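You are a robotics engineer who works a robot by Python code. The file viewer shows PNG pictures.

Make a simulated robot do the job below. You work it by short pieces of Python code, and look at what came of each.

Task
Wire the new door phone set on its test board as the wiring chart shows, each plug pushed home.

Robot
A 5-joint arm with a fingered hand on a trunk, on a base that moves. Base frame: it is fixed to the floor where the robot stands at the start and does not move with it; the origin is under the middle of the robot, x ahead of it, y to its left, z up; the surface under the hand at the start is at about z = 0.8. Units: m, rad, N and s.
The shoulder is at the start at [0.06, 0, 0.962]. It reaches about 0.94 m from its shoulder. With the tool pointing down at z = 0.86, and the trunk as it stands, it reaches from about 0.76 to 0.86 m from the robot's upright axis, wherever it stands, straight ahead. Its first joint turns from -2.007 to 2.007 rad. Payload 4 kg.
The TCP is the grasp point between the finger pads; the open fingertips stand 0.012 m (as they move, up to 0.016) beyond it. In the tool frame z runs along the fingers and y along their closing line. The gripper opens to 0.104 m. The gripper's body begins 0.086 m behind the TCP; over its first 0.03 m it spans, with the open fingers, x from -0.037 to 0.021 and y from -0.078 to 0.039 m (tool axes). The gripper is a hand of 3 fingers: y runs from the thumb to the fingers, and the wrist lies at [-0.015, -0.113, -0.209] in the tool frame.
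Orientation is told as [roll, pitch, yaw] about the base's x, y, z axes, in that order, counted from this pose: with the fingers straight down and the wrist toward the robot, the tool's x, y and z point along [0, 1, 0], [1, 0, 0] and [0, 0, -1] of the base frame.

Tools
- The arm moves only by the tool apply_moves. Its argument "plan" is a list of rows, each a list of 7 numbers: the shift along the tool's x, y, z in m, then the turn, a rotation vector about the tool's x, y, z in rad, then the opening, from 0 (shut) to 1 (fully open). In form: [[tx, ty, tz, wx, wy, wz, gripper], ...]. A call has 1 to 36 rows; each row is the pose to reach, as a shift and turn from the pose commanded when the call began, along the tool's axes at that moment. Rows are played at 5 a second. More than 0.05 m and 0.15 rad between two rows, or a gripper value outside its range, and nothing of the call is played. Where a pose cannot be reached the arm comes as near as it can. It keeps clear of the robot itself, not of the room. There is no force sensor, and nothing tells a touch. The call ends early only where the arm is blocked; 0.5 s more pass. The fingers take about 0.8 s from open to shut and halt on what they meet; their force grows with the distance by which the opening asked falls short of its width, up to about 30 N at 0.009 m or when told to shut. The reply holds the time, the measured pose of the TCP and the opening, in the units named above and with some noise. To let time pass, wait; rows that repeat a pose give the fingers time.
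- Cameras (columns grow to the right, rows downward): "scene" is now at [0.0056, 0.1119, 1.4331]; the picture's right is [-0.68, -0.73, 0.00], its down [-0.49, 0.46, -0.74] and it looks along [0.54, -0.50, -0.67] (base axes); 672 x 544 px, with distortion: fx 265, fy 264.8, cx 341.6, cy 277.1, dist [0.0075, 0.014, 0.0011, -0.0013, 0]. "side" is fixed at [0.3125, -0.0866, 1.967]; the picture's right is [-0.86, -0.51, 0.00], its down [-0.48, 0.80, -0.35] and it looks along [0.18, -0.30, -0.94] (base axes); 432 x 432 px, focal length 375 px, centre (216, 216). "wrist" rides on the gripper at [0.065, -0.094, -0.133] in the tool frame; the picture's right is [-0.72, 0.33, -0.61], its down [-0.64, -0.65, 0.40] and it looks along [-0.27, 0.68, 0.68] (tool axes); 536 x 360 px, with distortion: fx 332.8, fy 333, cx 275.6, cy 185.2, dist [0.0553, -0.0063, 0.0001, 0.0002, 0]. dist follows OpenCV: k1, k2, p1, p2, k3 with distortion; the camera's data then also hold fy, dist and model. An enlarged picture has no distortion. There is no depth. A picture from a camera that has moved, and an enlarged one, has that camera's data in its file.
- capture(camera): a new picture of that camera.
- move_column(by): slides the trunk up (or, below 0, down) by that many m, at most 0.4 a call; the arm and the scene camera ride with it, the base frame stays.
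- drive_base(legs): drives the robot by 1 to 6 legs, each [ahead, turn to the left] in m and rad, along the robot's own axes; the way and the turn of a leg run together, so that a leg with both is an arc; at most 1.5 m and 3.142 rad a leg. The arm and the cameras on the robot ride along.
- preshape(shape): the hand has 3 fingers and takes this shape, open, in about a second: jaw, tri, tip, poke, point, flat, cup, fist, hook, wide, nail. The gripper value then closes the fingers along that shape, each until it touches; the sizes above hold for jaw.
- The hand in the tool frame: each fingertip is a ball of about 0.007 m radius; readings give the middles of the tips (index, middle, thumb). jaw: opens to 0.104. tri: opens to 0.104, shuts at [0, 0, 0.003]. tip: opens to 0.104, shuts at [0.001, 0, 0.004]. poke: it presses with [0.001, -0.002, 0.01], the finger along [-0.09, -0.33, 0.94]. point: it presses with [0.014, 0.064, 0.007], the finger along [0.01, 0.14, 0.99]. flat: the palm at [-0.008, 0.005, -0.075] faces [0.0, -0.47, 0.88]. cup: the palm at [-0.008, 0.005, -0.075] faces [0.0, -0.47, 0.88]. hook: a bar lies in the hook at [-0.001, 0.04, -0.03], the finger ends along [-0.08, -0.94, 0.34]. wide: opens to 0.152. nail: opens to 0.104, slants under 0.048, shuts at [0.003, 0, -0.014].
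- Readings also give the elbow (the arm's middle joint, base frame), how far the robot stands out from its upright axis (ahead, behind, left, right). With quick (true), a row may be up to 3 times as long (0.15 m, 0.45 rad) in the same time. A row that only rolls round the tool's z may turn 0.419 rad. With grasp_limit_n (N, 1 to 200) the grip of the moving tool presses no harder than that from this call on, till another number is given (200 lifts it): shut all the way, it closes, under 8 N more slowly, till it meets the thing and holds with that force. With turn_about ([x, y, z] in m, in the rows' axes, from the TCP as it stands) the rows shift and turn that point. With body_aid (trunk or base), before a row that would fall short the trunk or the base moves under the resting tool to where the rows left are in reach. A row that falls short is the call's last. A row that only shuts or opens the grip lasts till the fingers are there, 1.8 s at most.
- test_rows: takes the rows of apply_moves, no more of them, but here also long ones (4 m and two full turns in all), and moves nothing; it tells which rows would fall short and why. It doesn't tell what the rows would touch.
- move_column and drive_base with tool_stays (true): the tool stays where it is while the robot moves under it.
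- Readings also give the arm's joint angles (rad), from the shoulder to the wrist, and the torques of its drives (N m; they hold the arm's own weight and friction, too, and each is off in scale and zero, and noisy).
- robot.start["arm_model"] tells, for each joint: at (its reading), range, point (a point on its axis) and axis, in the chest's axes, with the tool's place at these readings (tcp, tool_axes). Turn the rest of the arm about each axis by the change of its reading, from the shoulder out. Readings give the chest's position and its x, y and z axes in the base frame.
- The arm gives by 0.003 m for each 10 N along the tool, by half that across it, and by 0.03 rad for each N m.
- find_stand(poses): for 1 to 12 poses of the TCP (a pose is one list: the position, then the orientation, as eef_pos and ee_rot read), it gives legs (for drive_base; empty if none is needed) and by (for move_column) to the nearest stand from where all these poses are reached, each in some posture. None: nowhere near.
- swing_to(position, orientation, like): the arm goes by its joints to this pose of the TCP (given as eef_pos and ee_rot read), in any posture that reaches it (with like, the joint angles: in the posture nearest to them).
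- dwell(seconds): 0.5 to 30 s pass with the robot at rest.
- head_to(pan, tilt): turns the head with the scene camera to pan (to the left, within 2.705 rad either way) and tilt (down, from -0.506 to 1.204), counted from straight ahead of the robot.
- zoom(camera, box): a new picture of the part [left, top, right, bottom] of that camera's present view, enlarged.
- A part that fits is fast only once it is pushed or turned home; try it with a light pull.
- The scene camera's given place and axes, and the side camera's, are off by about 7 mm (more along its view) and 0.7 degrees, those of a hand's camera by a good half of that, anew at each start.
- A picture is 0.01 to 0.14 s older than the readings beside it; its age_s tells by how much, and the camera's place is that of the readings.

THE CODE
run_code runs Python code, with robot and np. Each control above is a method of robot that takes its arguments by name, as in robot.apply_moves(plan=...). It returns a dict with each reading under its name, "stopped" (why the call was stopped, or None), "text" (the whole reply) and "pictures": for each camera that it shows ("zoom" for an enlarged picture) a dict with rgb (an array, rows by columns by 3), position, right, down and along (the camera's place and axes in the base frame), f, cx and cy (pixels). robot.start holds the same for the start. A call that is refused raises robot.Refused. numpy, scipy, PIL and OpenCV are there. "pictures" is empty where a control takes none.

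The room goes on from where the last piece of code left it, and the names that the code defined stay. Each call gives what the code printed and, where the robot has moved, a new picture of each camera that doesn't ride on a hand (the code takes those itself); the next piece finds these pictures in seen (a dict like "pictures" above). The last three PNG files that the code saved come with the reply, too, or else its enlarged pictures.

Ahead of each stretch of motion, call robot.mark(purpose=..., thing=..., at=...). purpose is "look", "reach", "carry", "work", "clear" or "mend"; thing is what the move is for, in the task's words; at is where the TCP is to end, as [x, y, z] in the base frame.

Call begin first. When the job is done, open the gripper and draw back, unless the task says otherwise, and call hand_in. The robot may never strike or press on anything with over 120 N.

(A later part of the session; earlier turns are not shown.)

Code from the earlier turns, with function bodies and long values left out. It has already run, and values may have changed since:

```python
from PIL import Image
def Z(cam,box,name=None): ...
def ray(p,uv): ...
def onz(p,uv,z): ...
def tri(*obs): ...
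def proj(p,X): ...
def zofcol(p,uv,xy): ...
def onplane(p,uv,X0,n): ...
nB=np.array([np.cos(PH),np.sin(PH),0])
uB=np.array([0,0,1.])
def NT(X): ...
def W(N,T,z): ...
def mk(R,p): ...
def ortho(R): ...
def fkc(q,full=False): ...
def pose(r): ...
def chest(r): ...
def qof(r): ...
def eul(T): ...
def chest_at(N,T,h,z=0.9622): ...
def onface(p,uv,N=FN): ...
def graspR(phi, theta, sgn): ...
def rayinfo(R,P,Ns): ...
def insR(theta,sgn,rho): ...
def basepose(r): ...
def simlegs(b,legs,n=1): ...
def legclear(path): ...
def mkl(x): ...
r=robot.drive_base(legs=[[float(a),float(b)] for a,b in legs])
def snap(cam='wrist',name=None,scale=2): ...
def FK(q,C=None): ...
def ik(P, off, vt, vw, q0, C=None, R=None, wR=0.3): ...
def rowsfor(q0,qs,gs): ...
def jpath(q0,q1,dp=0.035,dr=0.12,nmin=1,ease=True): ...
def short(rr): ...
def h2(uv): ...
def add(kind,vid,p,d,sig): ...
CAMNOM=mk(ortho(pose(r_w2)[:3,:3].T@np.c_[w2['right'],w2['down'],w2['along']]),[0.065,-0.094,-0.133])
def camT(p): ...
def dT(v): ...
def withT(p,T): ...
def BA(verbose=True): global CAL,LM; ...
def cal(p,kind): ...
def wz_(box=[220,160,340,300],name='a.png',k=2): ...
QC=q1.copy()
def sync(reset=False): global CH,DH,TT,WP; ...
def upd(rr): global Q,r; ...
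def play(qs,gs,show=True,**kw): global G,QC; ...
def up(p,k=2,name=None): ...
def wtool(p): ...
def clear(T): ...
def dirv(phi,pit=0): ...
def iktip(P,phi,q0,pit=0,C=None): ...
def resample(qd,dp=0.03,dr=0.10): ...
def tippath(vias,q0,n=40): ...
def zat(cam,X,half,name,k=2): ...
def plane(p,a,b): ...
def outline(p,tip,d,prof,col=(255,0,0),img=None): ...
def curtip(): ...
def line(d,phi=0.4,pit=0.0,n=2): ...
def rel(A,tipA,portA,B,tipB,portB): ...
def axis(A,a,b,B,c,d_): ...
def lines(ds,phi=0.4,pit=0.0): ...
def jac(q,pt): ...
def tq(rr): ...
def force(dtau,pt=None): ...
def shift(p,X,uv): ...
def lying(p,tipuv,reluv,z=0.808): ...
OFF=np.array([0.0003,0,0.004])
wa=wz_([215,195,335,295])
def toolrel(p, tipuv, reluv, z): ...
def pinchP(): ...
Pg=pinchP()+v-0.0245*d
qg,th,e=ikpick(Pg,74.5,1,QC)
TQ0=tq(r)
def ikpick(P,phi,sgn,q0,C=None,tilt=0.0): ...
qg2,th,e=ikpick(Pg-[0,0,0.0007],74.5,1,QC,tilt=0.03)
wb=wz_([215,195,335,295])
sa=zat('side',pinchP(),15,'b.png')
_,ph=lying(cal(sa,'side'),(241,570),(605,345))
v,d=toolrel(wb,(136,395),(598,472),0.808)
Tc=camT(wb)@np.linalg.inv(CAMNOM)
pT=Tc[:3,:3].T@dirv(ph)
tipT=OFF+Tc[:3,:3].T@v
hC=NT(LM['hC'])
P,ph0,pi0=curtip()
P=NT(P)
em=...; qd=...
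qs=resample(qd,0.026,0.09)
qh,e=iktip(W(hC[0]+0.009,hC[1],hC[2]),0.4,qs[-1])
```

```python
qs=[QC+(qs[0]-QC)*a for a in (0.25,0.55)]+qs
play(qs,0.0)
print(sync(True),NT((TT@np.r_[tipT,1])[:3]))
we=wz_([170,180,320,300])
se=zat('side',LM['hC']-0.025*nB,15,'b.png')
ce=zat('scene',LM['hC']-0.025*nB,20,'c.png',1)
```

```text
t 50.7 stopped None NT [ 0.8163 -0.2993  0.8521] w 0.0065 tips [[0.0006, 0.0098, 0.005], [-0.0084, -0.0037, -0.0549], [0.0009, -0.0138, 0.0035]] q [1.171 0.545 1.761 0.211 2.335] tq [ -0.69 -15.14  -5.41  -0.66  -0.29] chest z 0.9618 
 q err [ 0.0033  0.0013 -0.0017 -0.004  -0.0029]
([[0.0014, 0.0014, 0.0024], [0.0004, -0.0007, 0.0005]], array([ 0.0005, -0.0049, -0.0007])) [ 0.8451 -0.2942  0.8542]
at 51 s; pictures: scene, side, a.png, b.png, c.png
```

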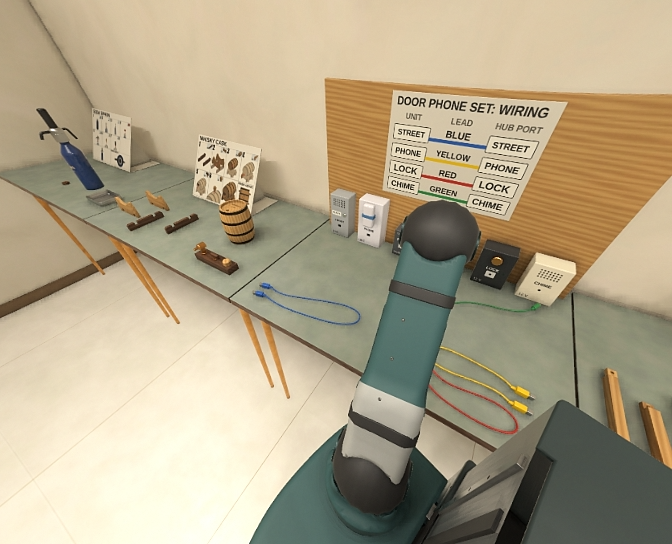

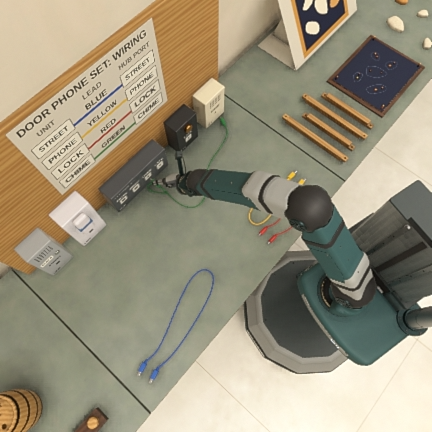

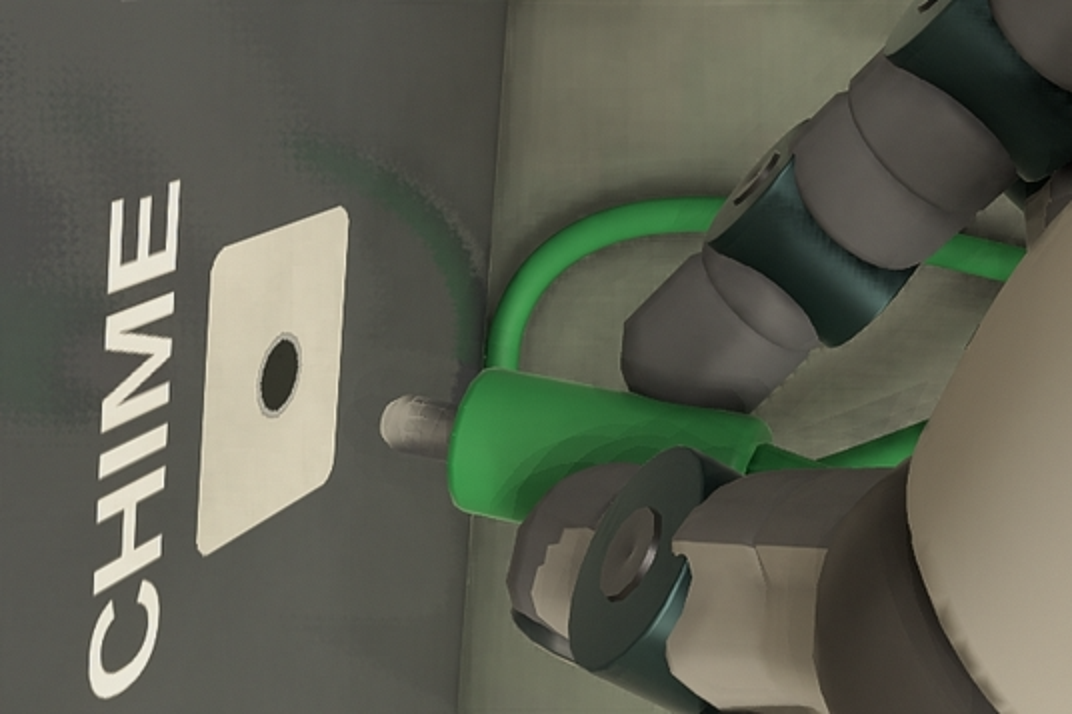

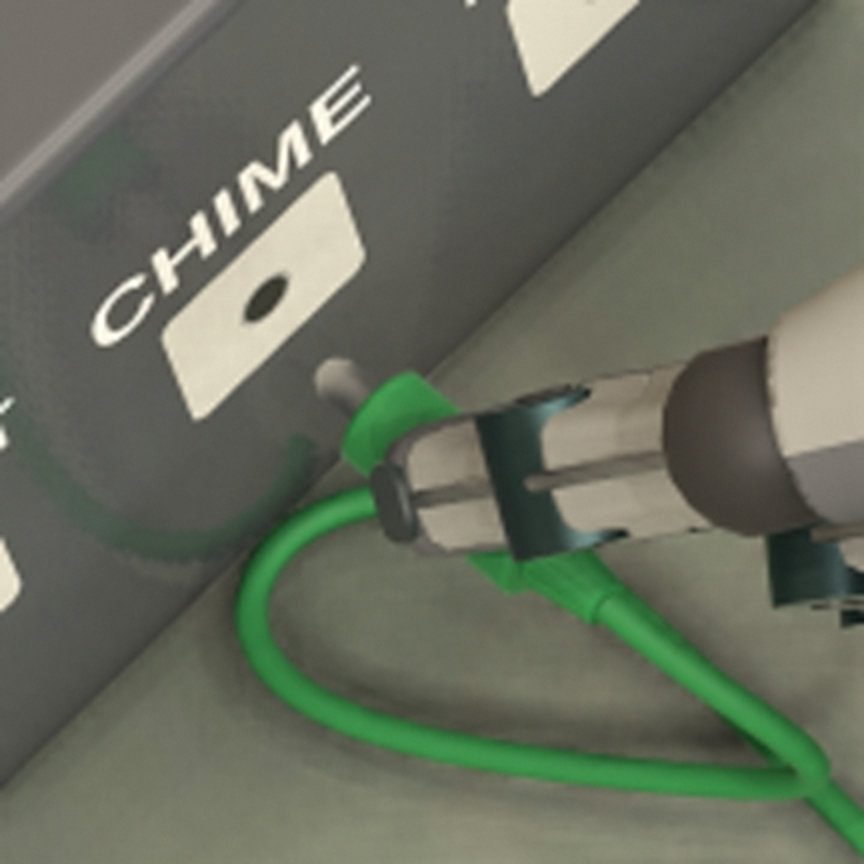

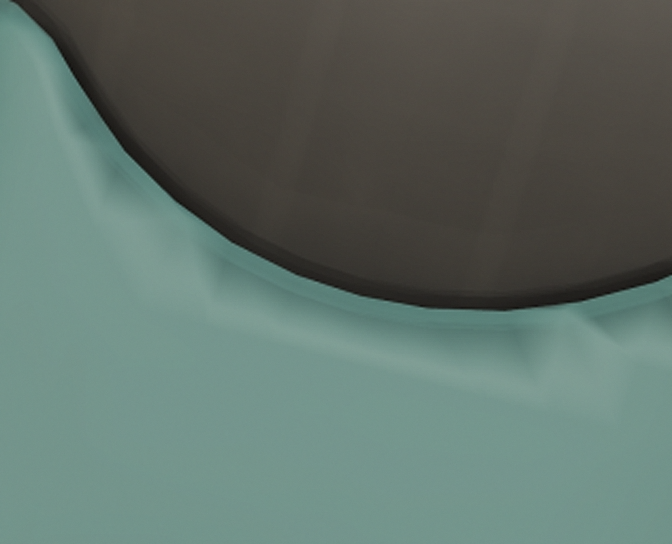

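```python
S_,W_=cal(se,'side'),cal(we,'wrist')
d=rel(S_,(336,378),(266,297),W_,(410,424),(280,375))
ax=axis(S_,(336,378),(604,606),W_,(410,425),(750,491))
def overlay(S_,W_,puvS,puvW,off,ax,prof):
    port,_=tri((S_,puvS),(W_,puvW));S2,W2=shift(S_,port,puvS),shift(W_,port,puvW)
    Image.fromarray(outline(W2,port-W(*off),ax,prof)).save('a.png');Image.fromarray(outline(S2,port-W(*off),ax,prof)).save('b.png')
PROF=[(-0.0025,0.001),(0.0,0.00275),(0.0065,0.00275),(0.007,0.0065),(0.032,0.0065),(0.0425,0.0027)]
overlay(S_,W_,(266,297),(280,375),d,ax,PROF)
```

```text
port [ 0.8585 -0.2941  0.8518] [0.0007, 0.0007] [0.0005, 0.0005] port-tip mm [13.8172 -2.0327 -0.7174]
yaw,pitch [0.1 0.1]
at 51 s; pictures: a.png, b.png
```

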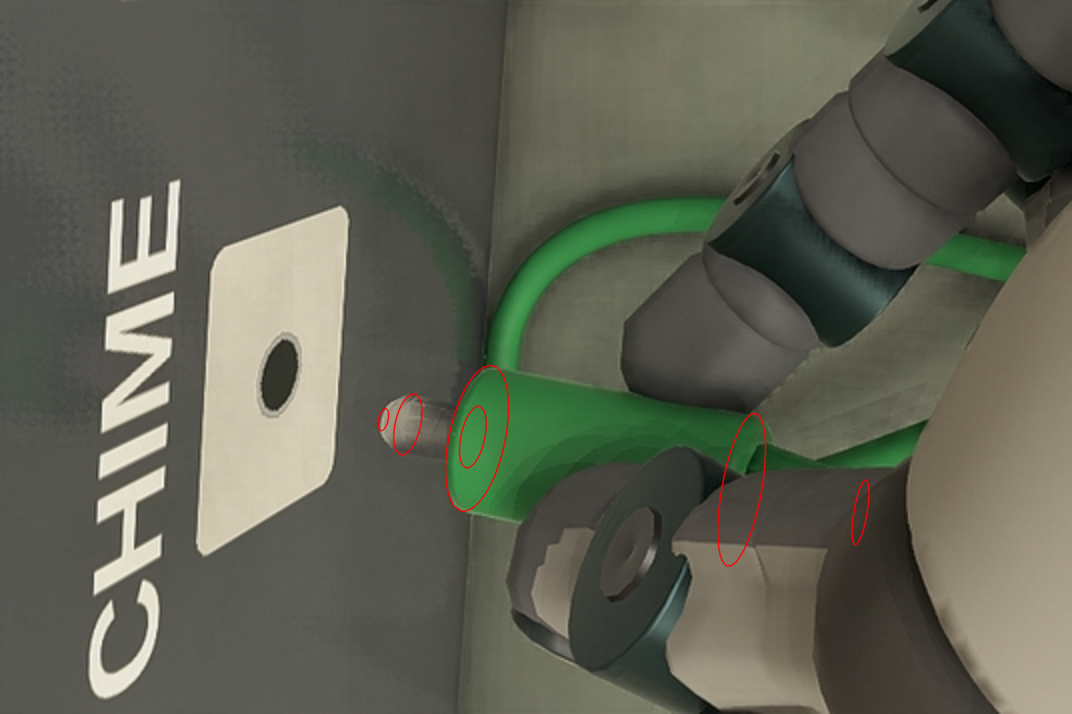

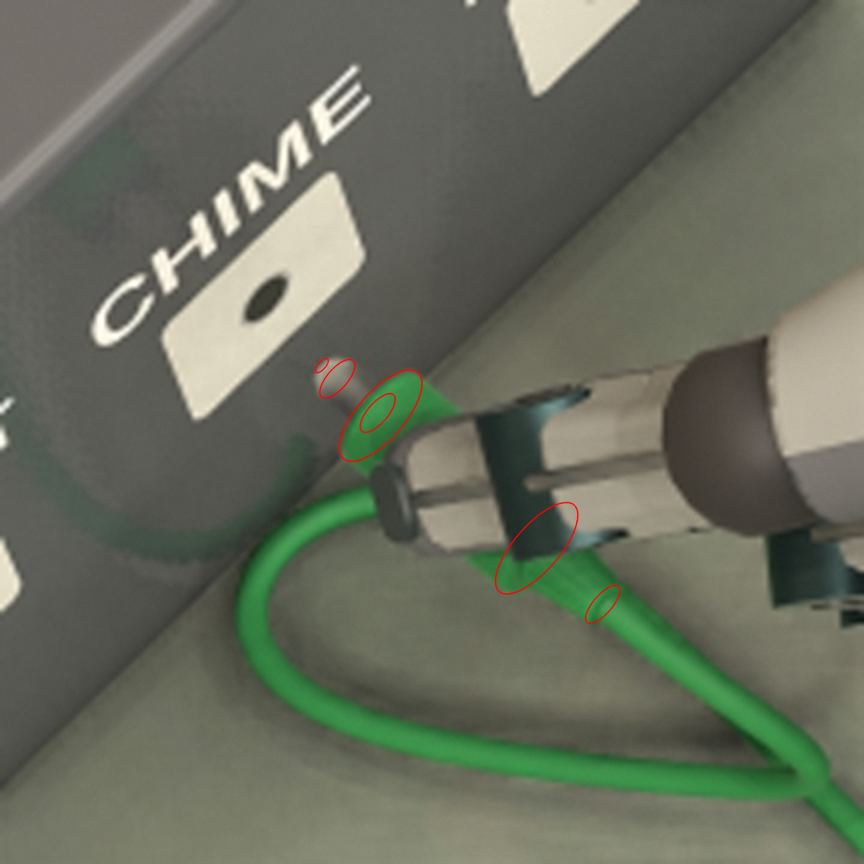

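```python
robot.mark(purpose='work',thing='green plug into hub CHIME port',at=list(LM['hC']-0.02*nB))
play(lines([(0.004,-0.0012,-0.0005),(0.008,-0.0019,-0.0007),(0.0102,-0.0019,-0.0007)]),0.0)
print(sync());TQ0=tq(r)
we=wz_([195,205,305,295])
se=zat('side',LM['hC']-0.02*nB,12,'b.png')
```

```text
t 51.7 stopped None NT [ 0.8253 -0.3011  0.851 ] w 0.0059 tips [[0.0011, 0.0104, 0.0042], [-0.0085, -0.0027, -0.0544], [0.0009, -0.0138, 0.0035]] q [1.175 0.567 1.724 0.225 2.334] tq [  0.37 -15.24  -6.21  -0.62  -0.35] chest z 0.9618 
 q err [ 0.0022 -0.0013  0.0019 -0.0065  0.0024]
([[0.0013, 0.0016, 0.0008], [-0.0007, -0.0005, 0.0001]], array([ 0.002 , -0.0054, -0.0039]))
at 52 s; pictures: scene, side, a.png, b.png
```

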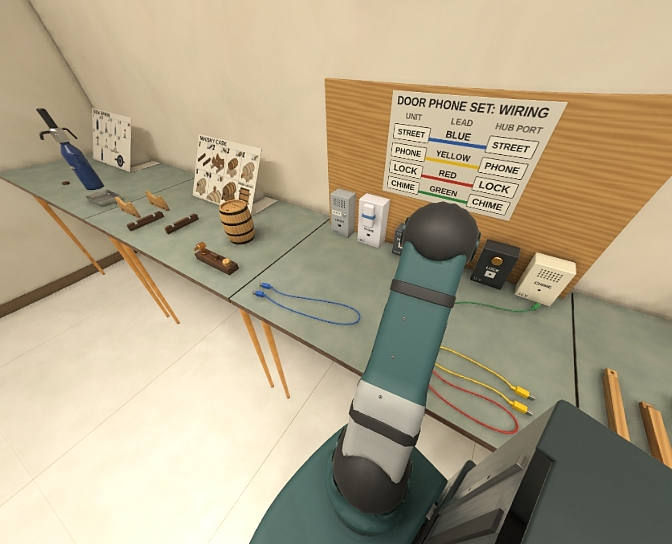

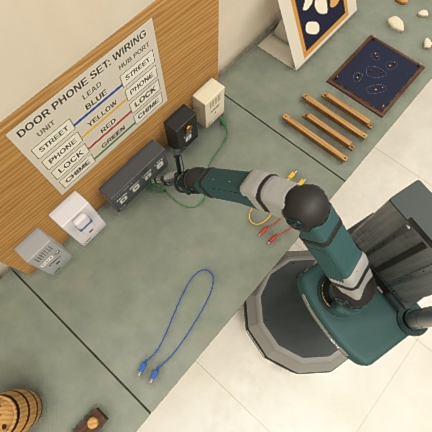

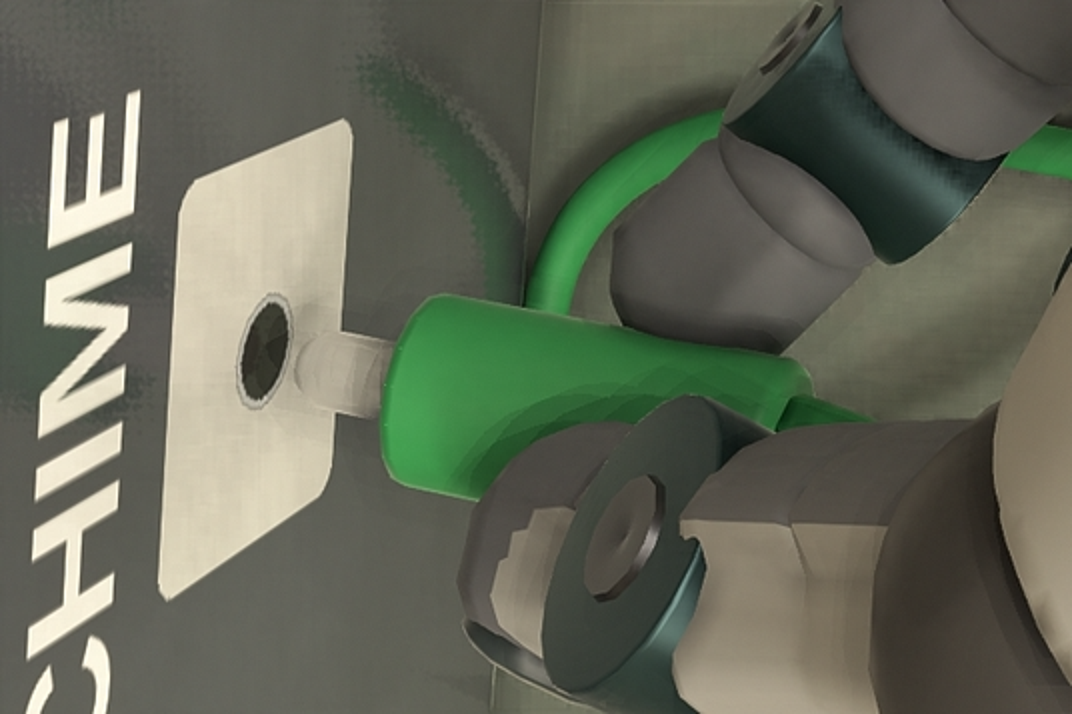

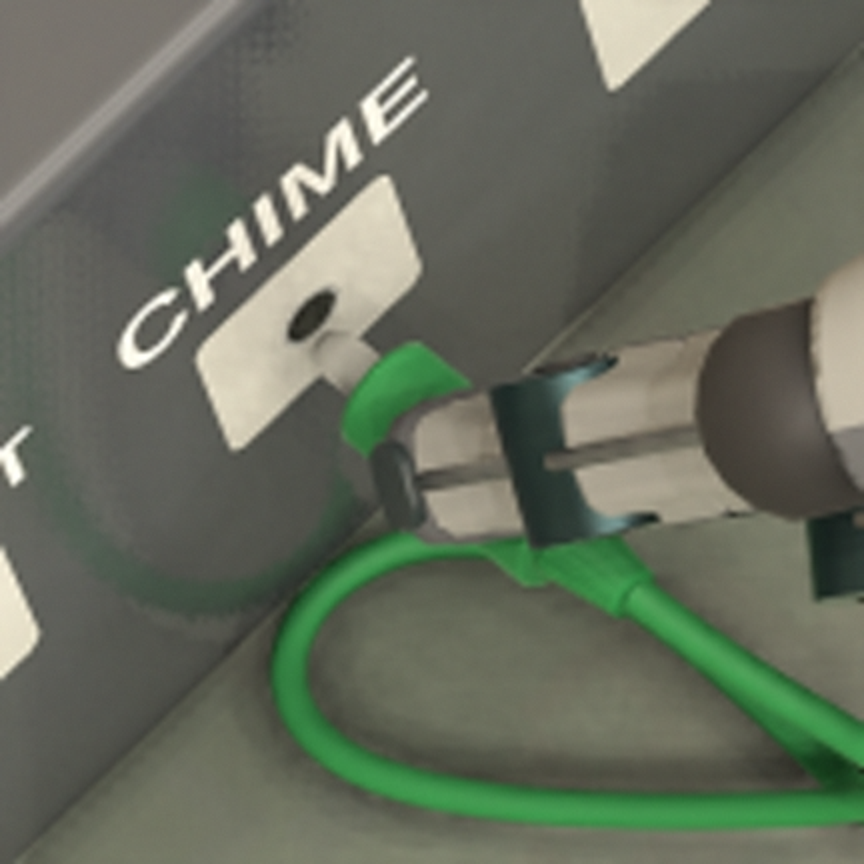

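```python
S_,W_=cal(se,'side'),cal(we,'wrist')
d=rel(S_,(339,355),(311,314),W_,(333,369),(264,351))
ax=axis(S_,(339,355),(634,597),W_,(333,369),(780,456))
overlay(S_,W_,(311,314),(264,351),d,ax,PROF)
```

```text
port [ 0.8591 -0.2943  0.8509] [0.0003, 0.0003] [0.0005, 0.0005] port-tip mm [ 4.5828 -0.9472  1.6669]
yaw,pitch [ 0.6 -1.8]
at 52 s; pictures: a.png, b.png
```

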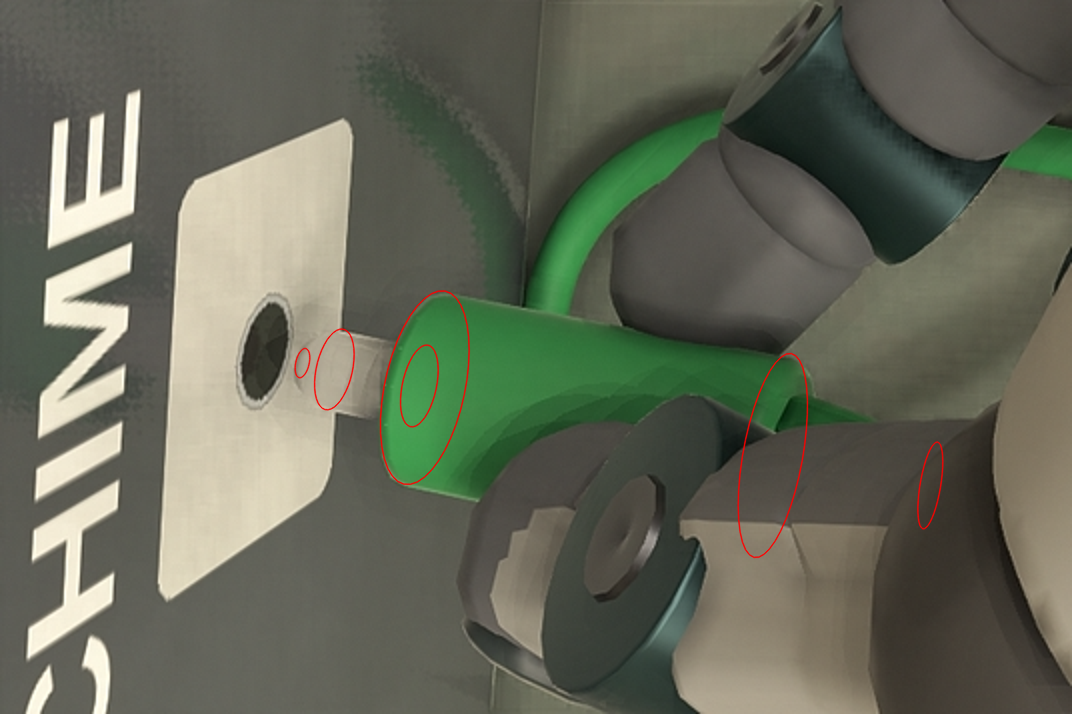

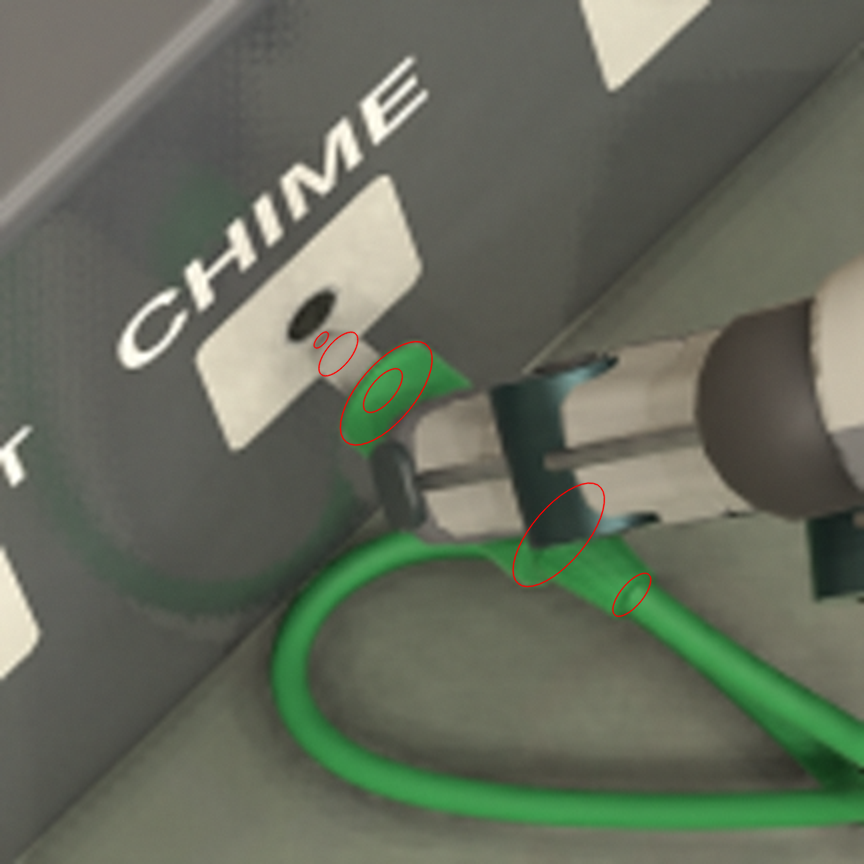

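```python
play(lines([(0.001,-0.0009,0.0014),(0.0025,-0.0009,0.0014)]),0.0)
print(sync(),force(tq(r)-TQ0))
we=wz_([195,205,305,295])
se=zat('side',LM['hC']-0.02*nB,12,'b.png')
```

```text
t 52.4 stopped None NT [ 0.8281 -0.3014  0.8548] w 0.0059 tips [[0.0011, 0.0104, 0.0042], [-0.0085, -0.0027, -0.0544], [0.0009, -0.0138, 0.0035]] q [1.176 0.569 1.714 0.234 2.332] tq [ -0.4  -15.36  -5.57  -0.73  -0.33] chest z 0.9618 
 q err [ 0.0012 -0.0027  0.0027 -0.0051  0.0027]
([[0.001, 0.0015, 0.0017], [-0.0003, 0.0001, 0.0025]], array([ 0.0021, -0.0063, -0.0039])) [ 0.7006 -1.0225  0.0181]
at 52 s; pictures: scene, side, a.png, b.png
```

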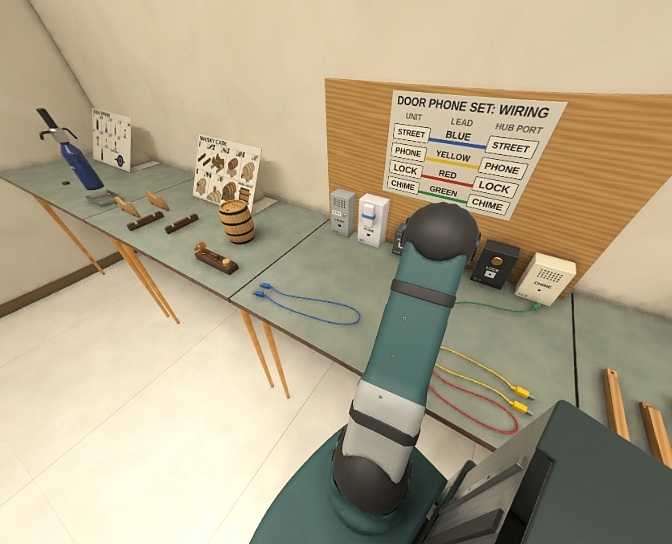

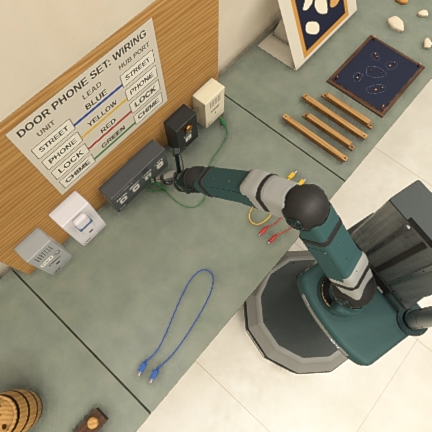

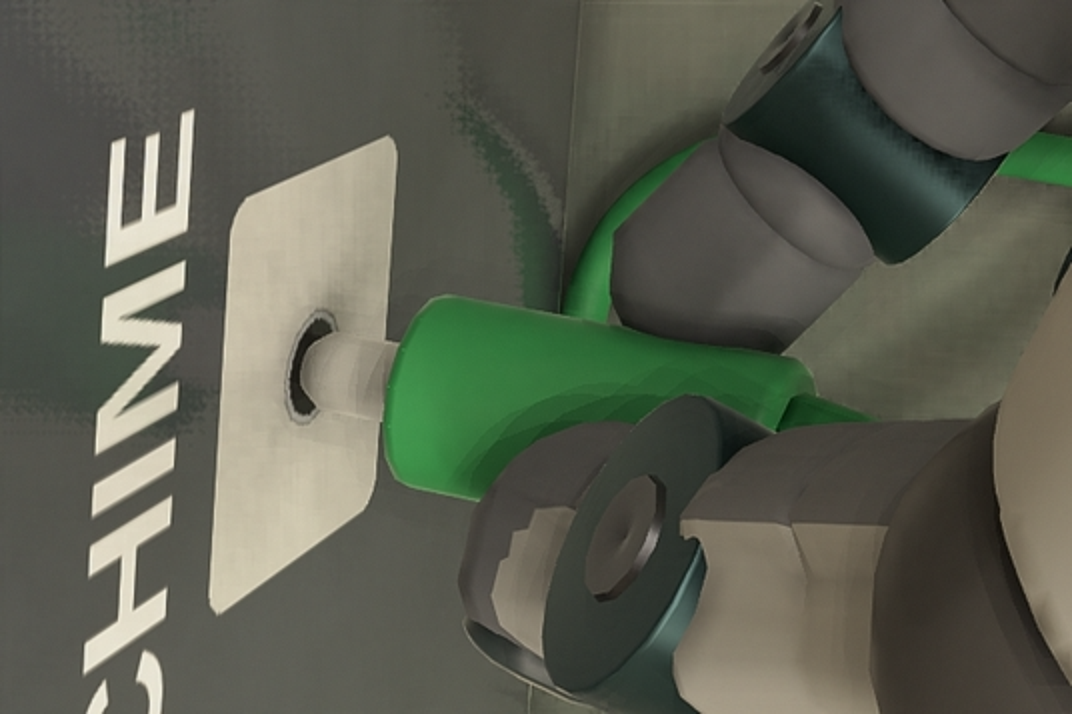

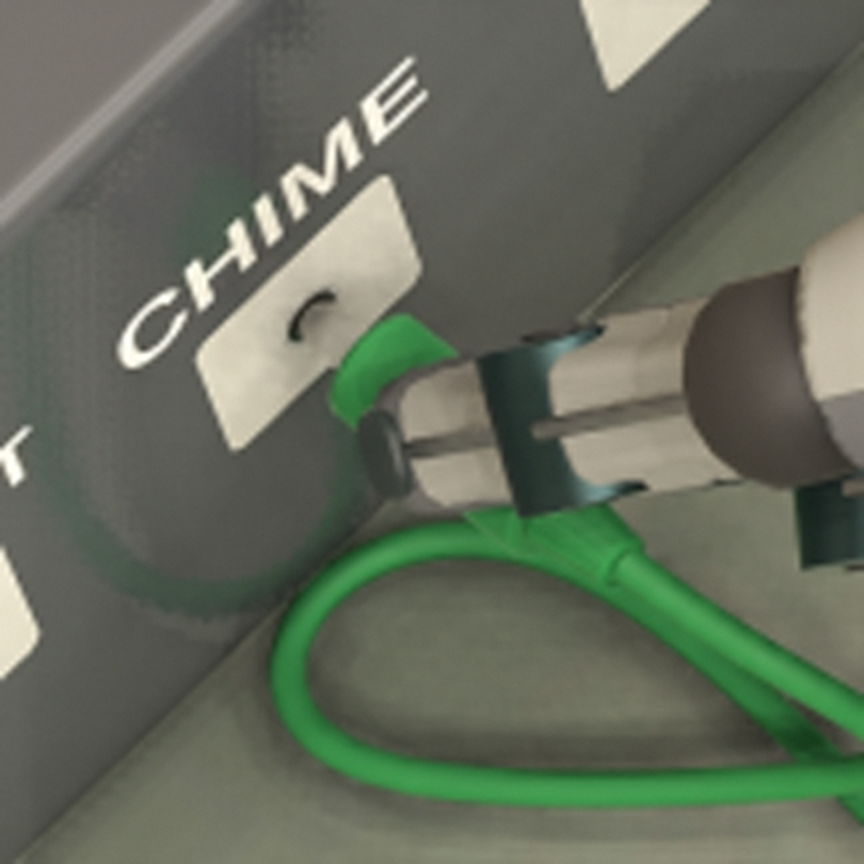

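```python
S_,W_=cal(se,'side'),cal(we,'wrist')
d=rel(S_,(326,327),(311,314),W_,(337,372),(312,367))
TQ0=(tq(r)+TQ0)/2
play(lines([(0.0015,0,0),(0.0035,0,0)]),0.0)
print(sync(),force(tq(r)-TQ0))
we=wz_([195,205,305,295])
se=zat('side',LM['hC']-0.02*nB,12,'b.png')
```

```text
port [ 0.8586 -0.2942  0.8514] [0.0005, 0.0005] [0.0006, 0.0006] port-tip mm [ 2.0695  0.0066 -0.0109]
t 53.3 stopped None NT [ 0.8305 -0.3008  0.8536] w 0.007 tips [[0.0011, 0.0104, 0.0042], [-0.0085, -0.0027, -0.0547], [-0.0005, -0.0121, 0.0025]] q [1.178 0.576 1.703 0.237 2.33 ] tq [ -0.28 -15.43  -6.66  -1.    -0.28] chest z 0.9618 
 q err [ 0.0025 -0.004   0.0063 -0.0084  0.0016]
([[-0.0007, 0.0008, 0.0017], [-0.0013, 0.0008, 0.0013]], array([ 0.0039, -0.0059, -0.0043])) [-2.0692 -0.6879  0.1386]
at 53 s; pictures: scene, side, a.png, b.png
```

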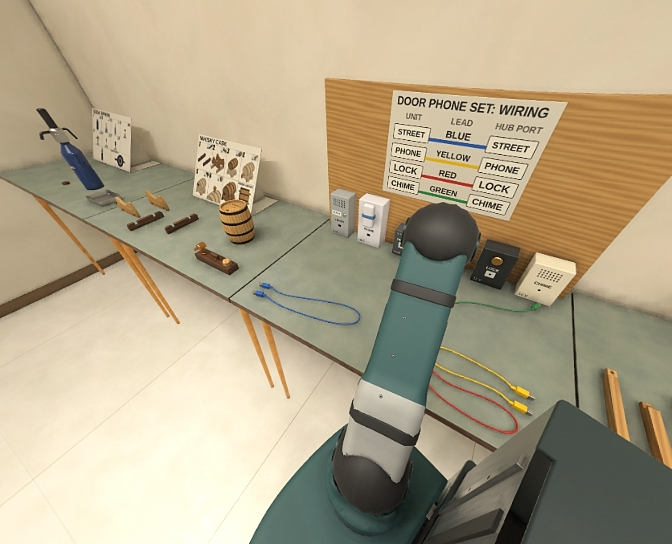

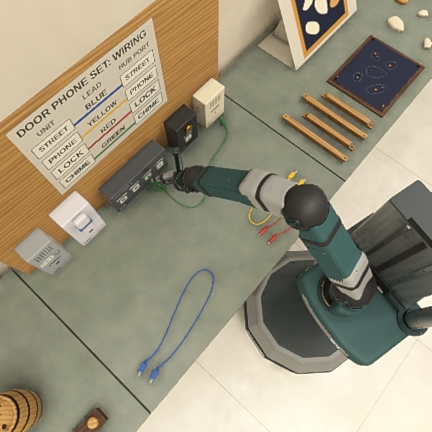

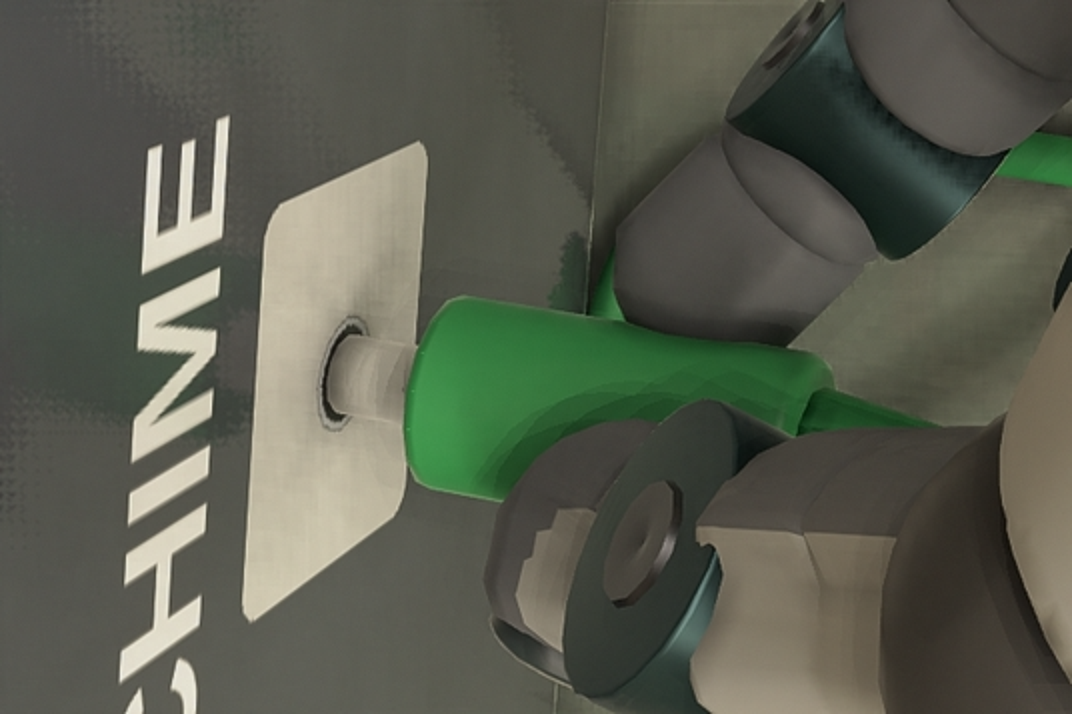

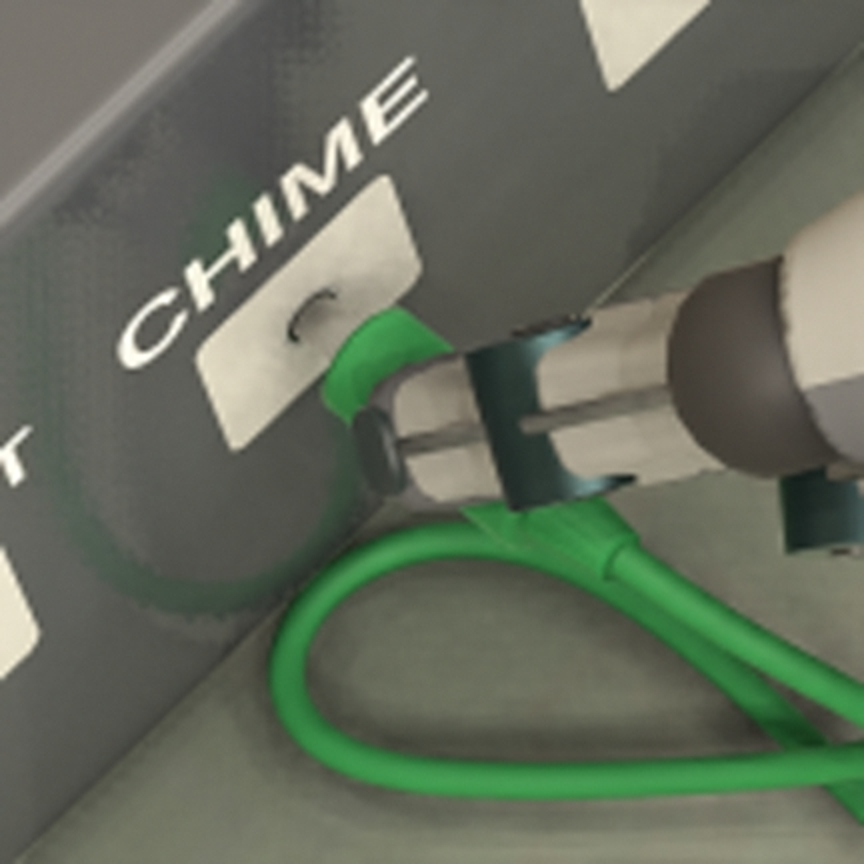

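```python
play(lines([(0.001,0.0003,-0.0002),(0.003,0.0006,-0.0004)]),0.0,grasp_limit_n=11)
print(sync(),force(tq(r)-TQ0))
we=wz_([195,205,305,295])
se=zat('side',LM['hC']-0.02*nB,12,'b.png')
```

```text
t 54.1 stopped None NT [ 0.833  -0.3023  0.8532] w 0.0055 tips [[0.0006, 0.0107, 0.0056], [-0.0092, -0.0022, -0.0582], [-0.0016, -0.01, 0.0019]] q [1.178 0.583 1.691 0.244 2.332] tq [ -0.21 -15.93  -7.78  -1.64  -0.24] chest z 0.9618 
 q err [ 0.0029 -0.0051  0.007  -0.0059  0.0031]
([[-0.0013, 0.0013, 0.0018], [-0.0021, -0.0011, 0.0013]], array([ 0.0039, -0.006 , -0.0035])) [-5.2535 -1.0622  0.0197]
at 54 s; pictures: scene, side, a.png, b.png
```

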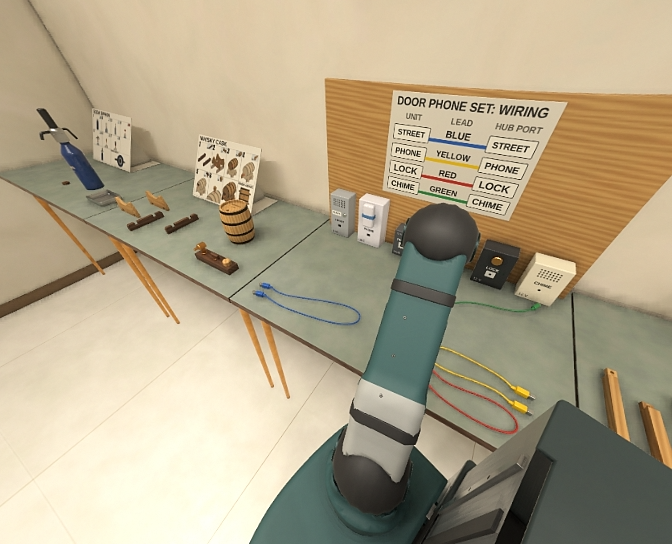

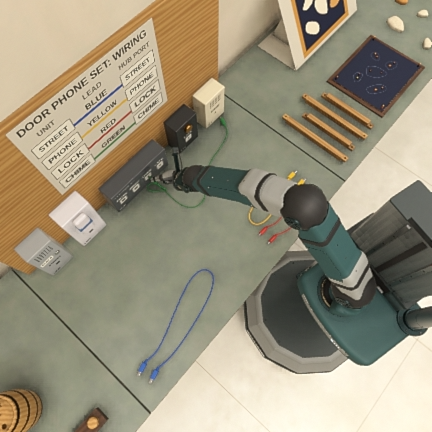

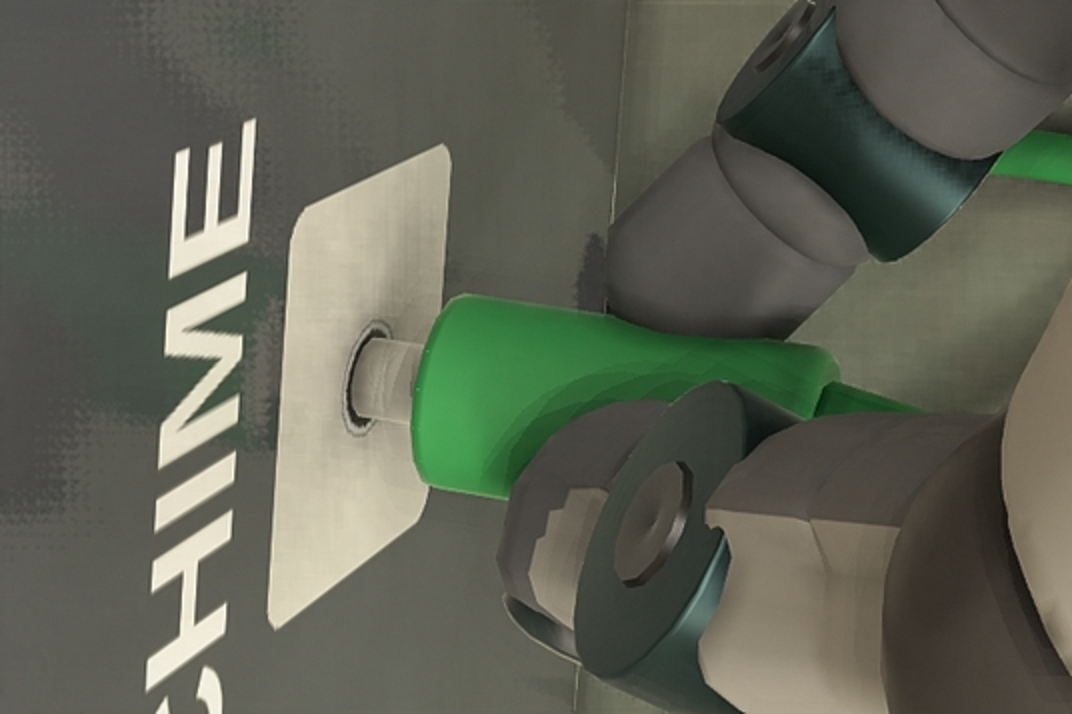

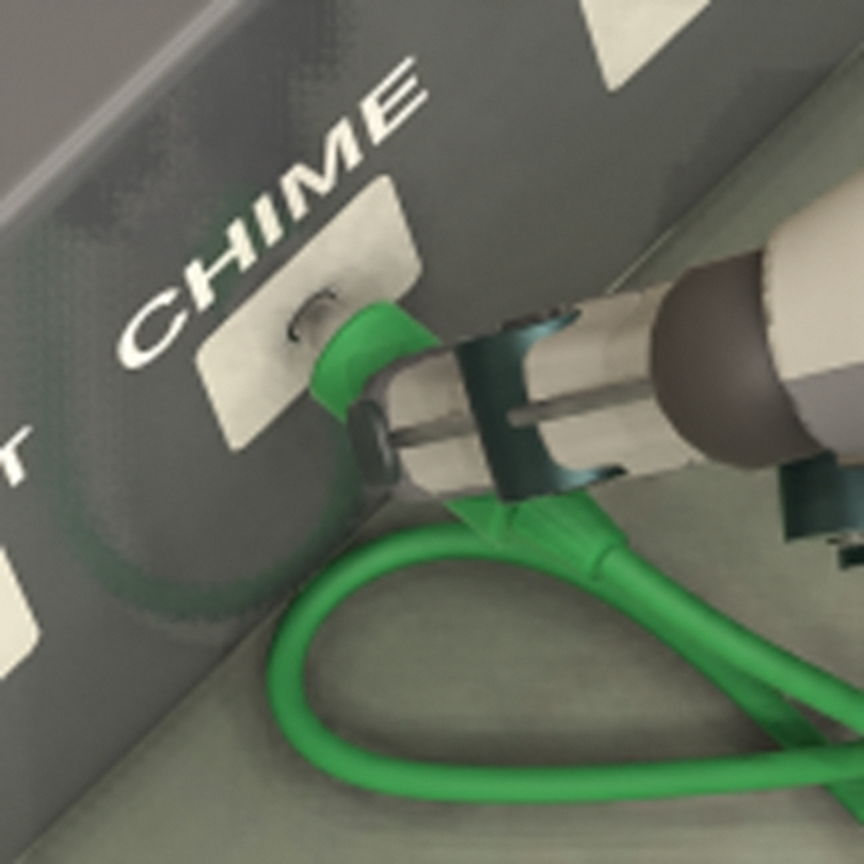

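```python
play(lines([(0.0012,0.0002,-0.0002),(0.0035,0.0004,-0.0004)]),0.0,grasp_limit_n=15)
print(sync(),force(tq(r)-TQ0))
we=wz_([195,205,305,295])
se=zat('side',LM['hC']-0.02*nB,12,'b.png')
```

```text
t 55.0 stopped None NT [ 0.8374 -0.3022  0.855 ] w 0.0034 tips [[0.0072, 0.0035, 0.0031], [-0.0096, -0.0023, -0.0582], [0.0002, -0.0051, 0.0008]] q [1.18  0.59  1.677 0.248 2.33 ] tq [ -2.73 -14.4   -5.56  -0.52  -0.36] chest z 0.9619 
 q err [ 0.0048 -0.0074  0.0078 -0.0075  0.0012]
([[-0.0006, -0.0028, 0.0042], [-0.0013, -0.0016, 0.0035]], array([ 0.0028, -0.0096, -0.0063])) [-0.2025 -3.9857  1.3918]
at 55 s; pictures: scene, side, a.png, b.png
```

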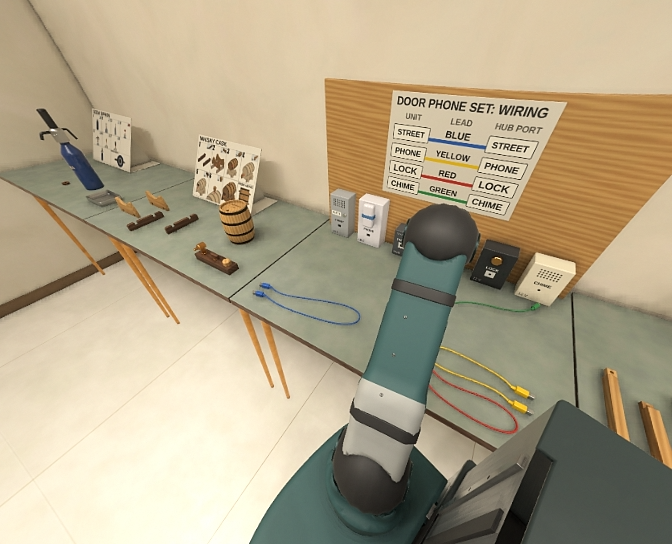

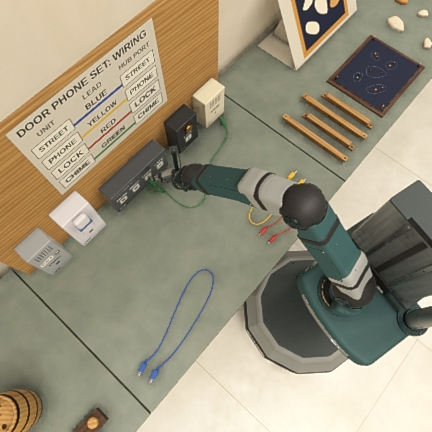

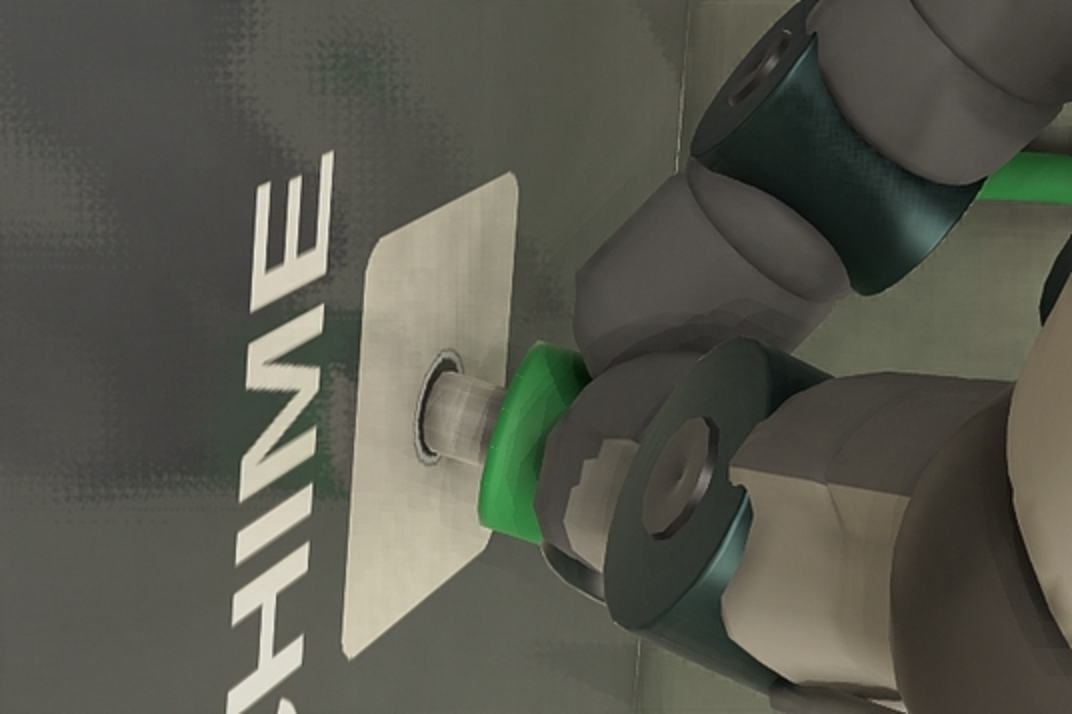

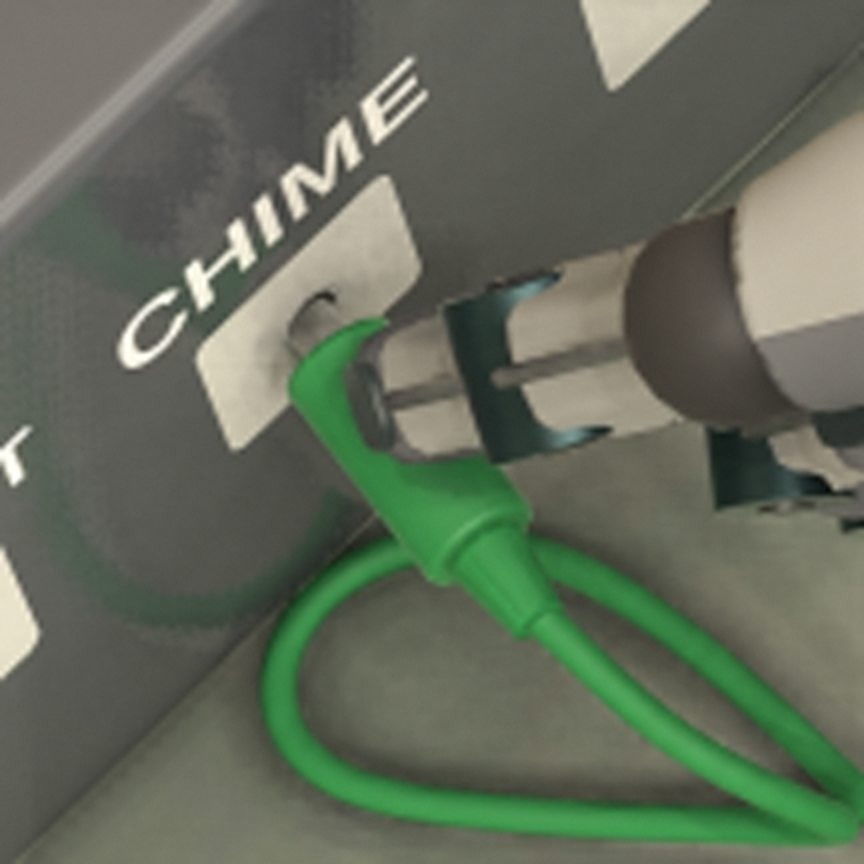

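```python
robot.mark(purpose='mend',thing='green plug in hub CHIME port',at=list(LM['hC']-0.04*nB))
play(lines([(-0.001,0,0),(-0.002,0,0),(-0.003,0,0)]),[0.08,0.16,0.24])
print(sync(),force(tq(r)-TQ0))
we=wz_([195,205,305,295])
se=zat('side',LM['hC']-0.02*nB,12,'b.png')
```

```text
t 56.5 stopped None NT [ 0.8343 -0.3006  0.8522] w 0.0261 tips [[-0.0003, 0.02, 0.0042], [-0.0081, -0.0028, -0.0462], [-0.0001, -0.0211, 0.003]] q [1.178 0.588 1.682 0.25  2.323] tq [  0.12 -16.08  -5.89  -0.74  -0.3 ] chest z 0.9618 
 q err [ 0.0034 -0.0021  0.0001  0.     -0.0065]
([[0.001, 0.0002, 0.0018], [-0.0011, -0.0, 0.0007]], array([-0.0007, -0.0028, -0.0009])) [ 1.166   0.3863 -1.2455]
at 56 s; pictures: scene, side, a.png, b.png
```

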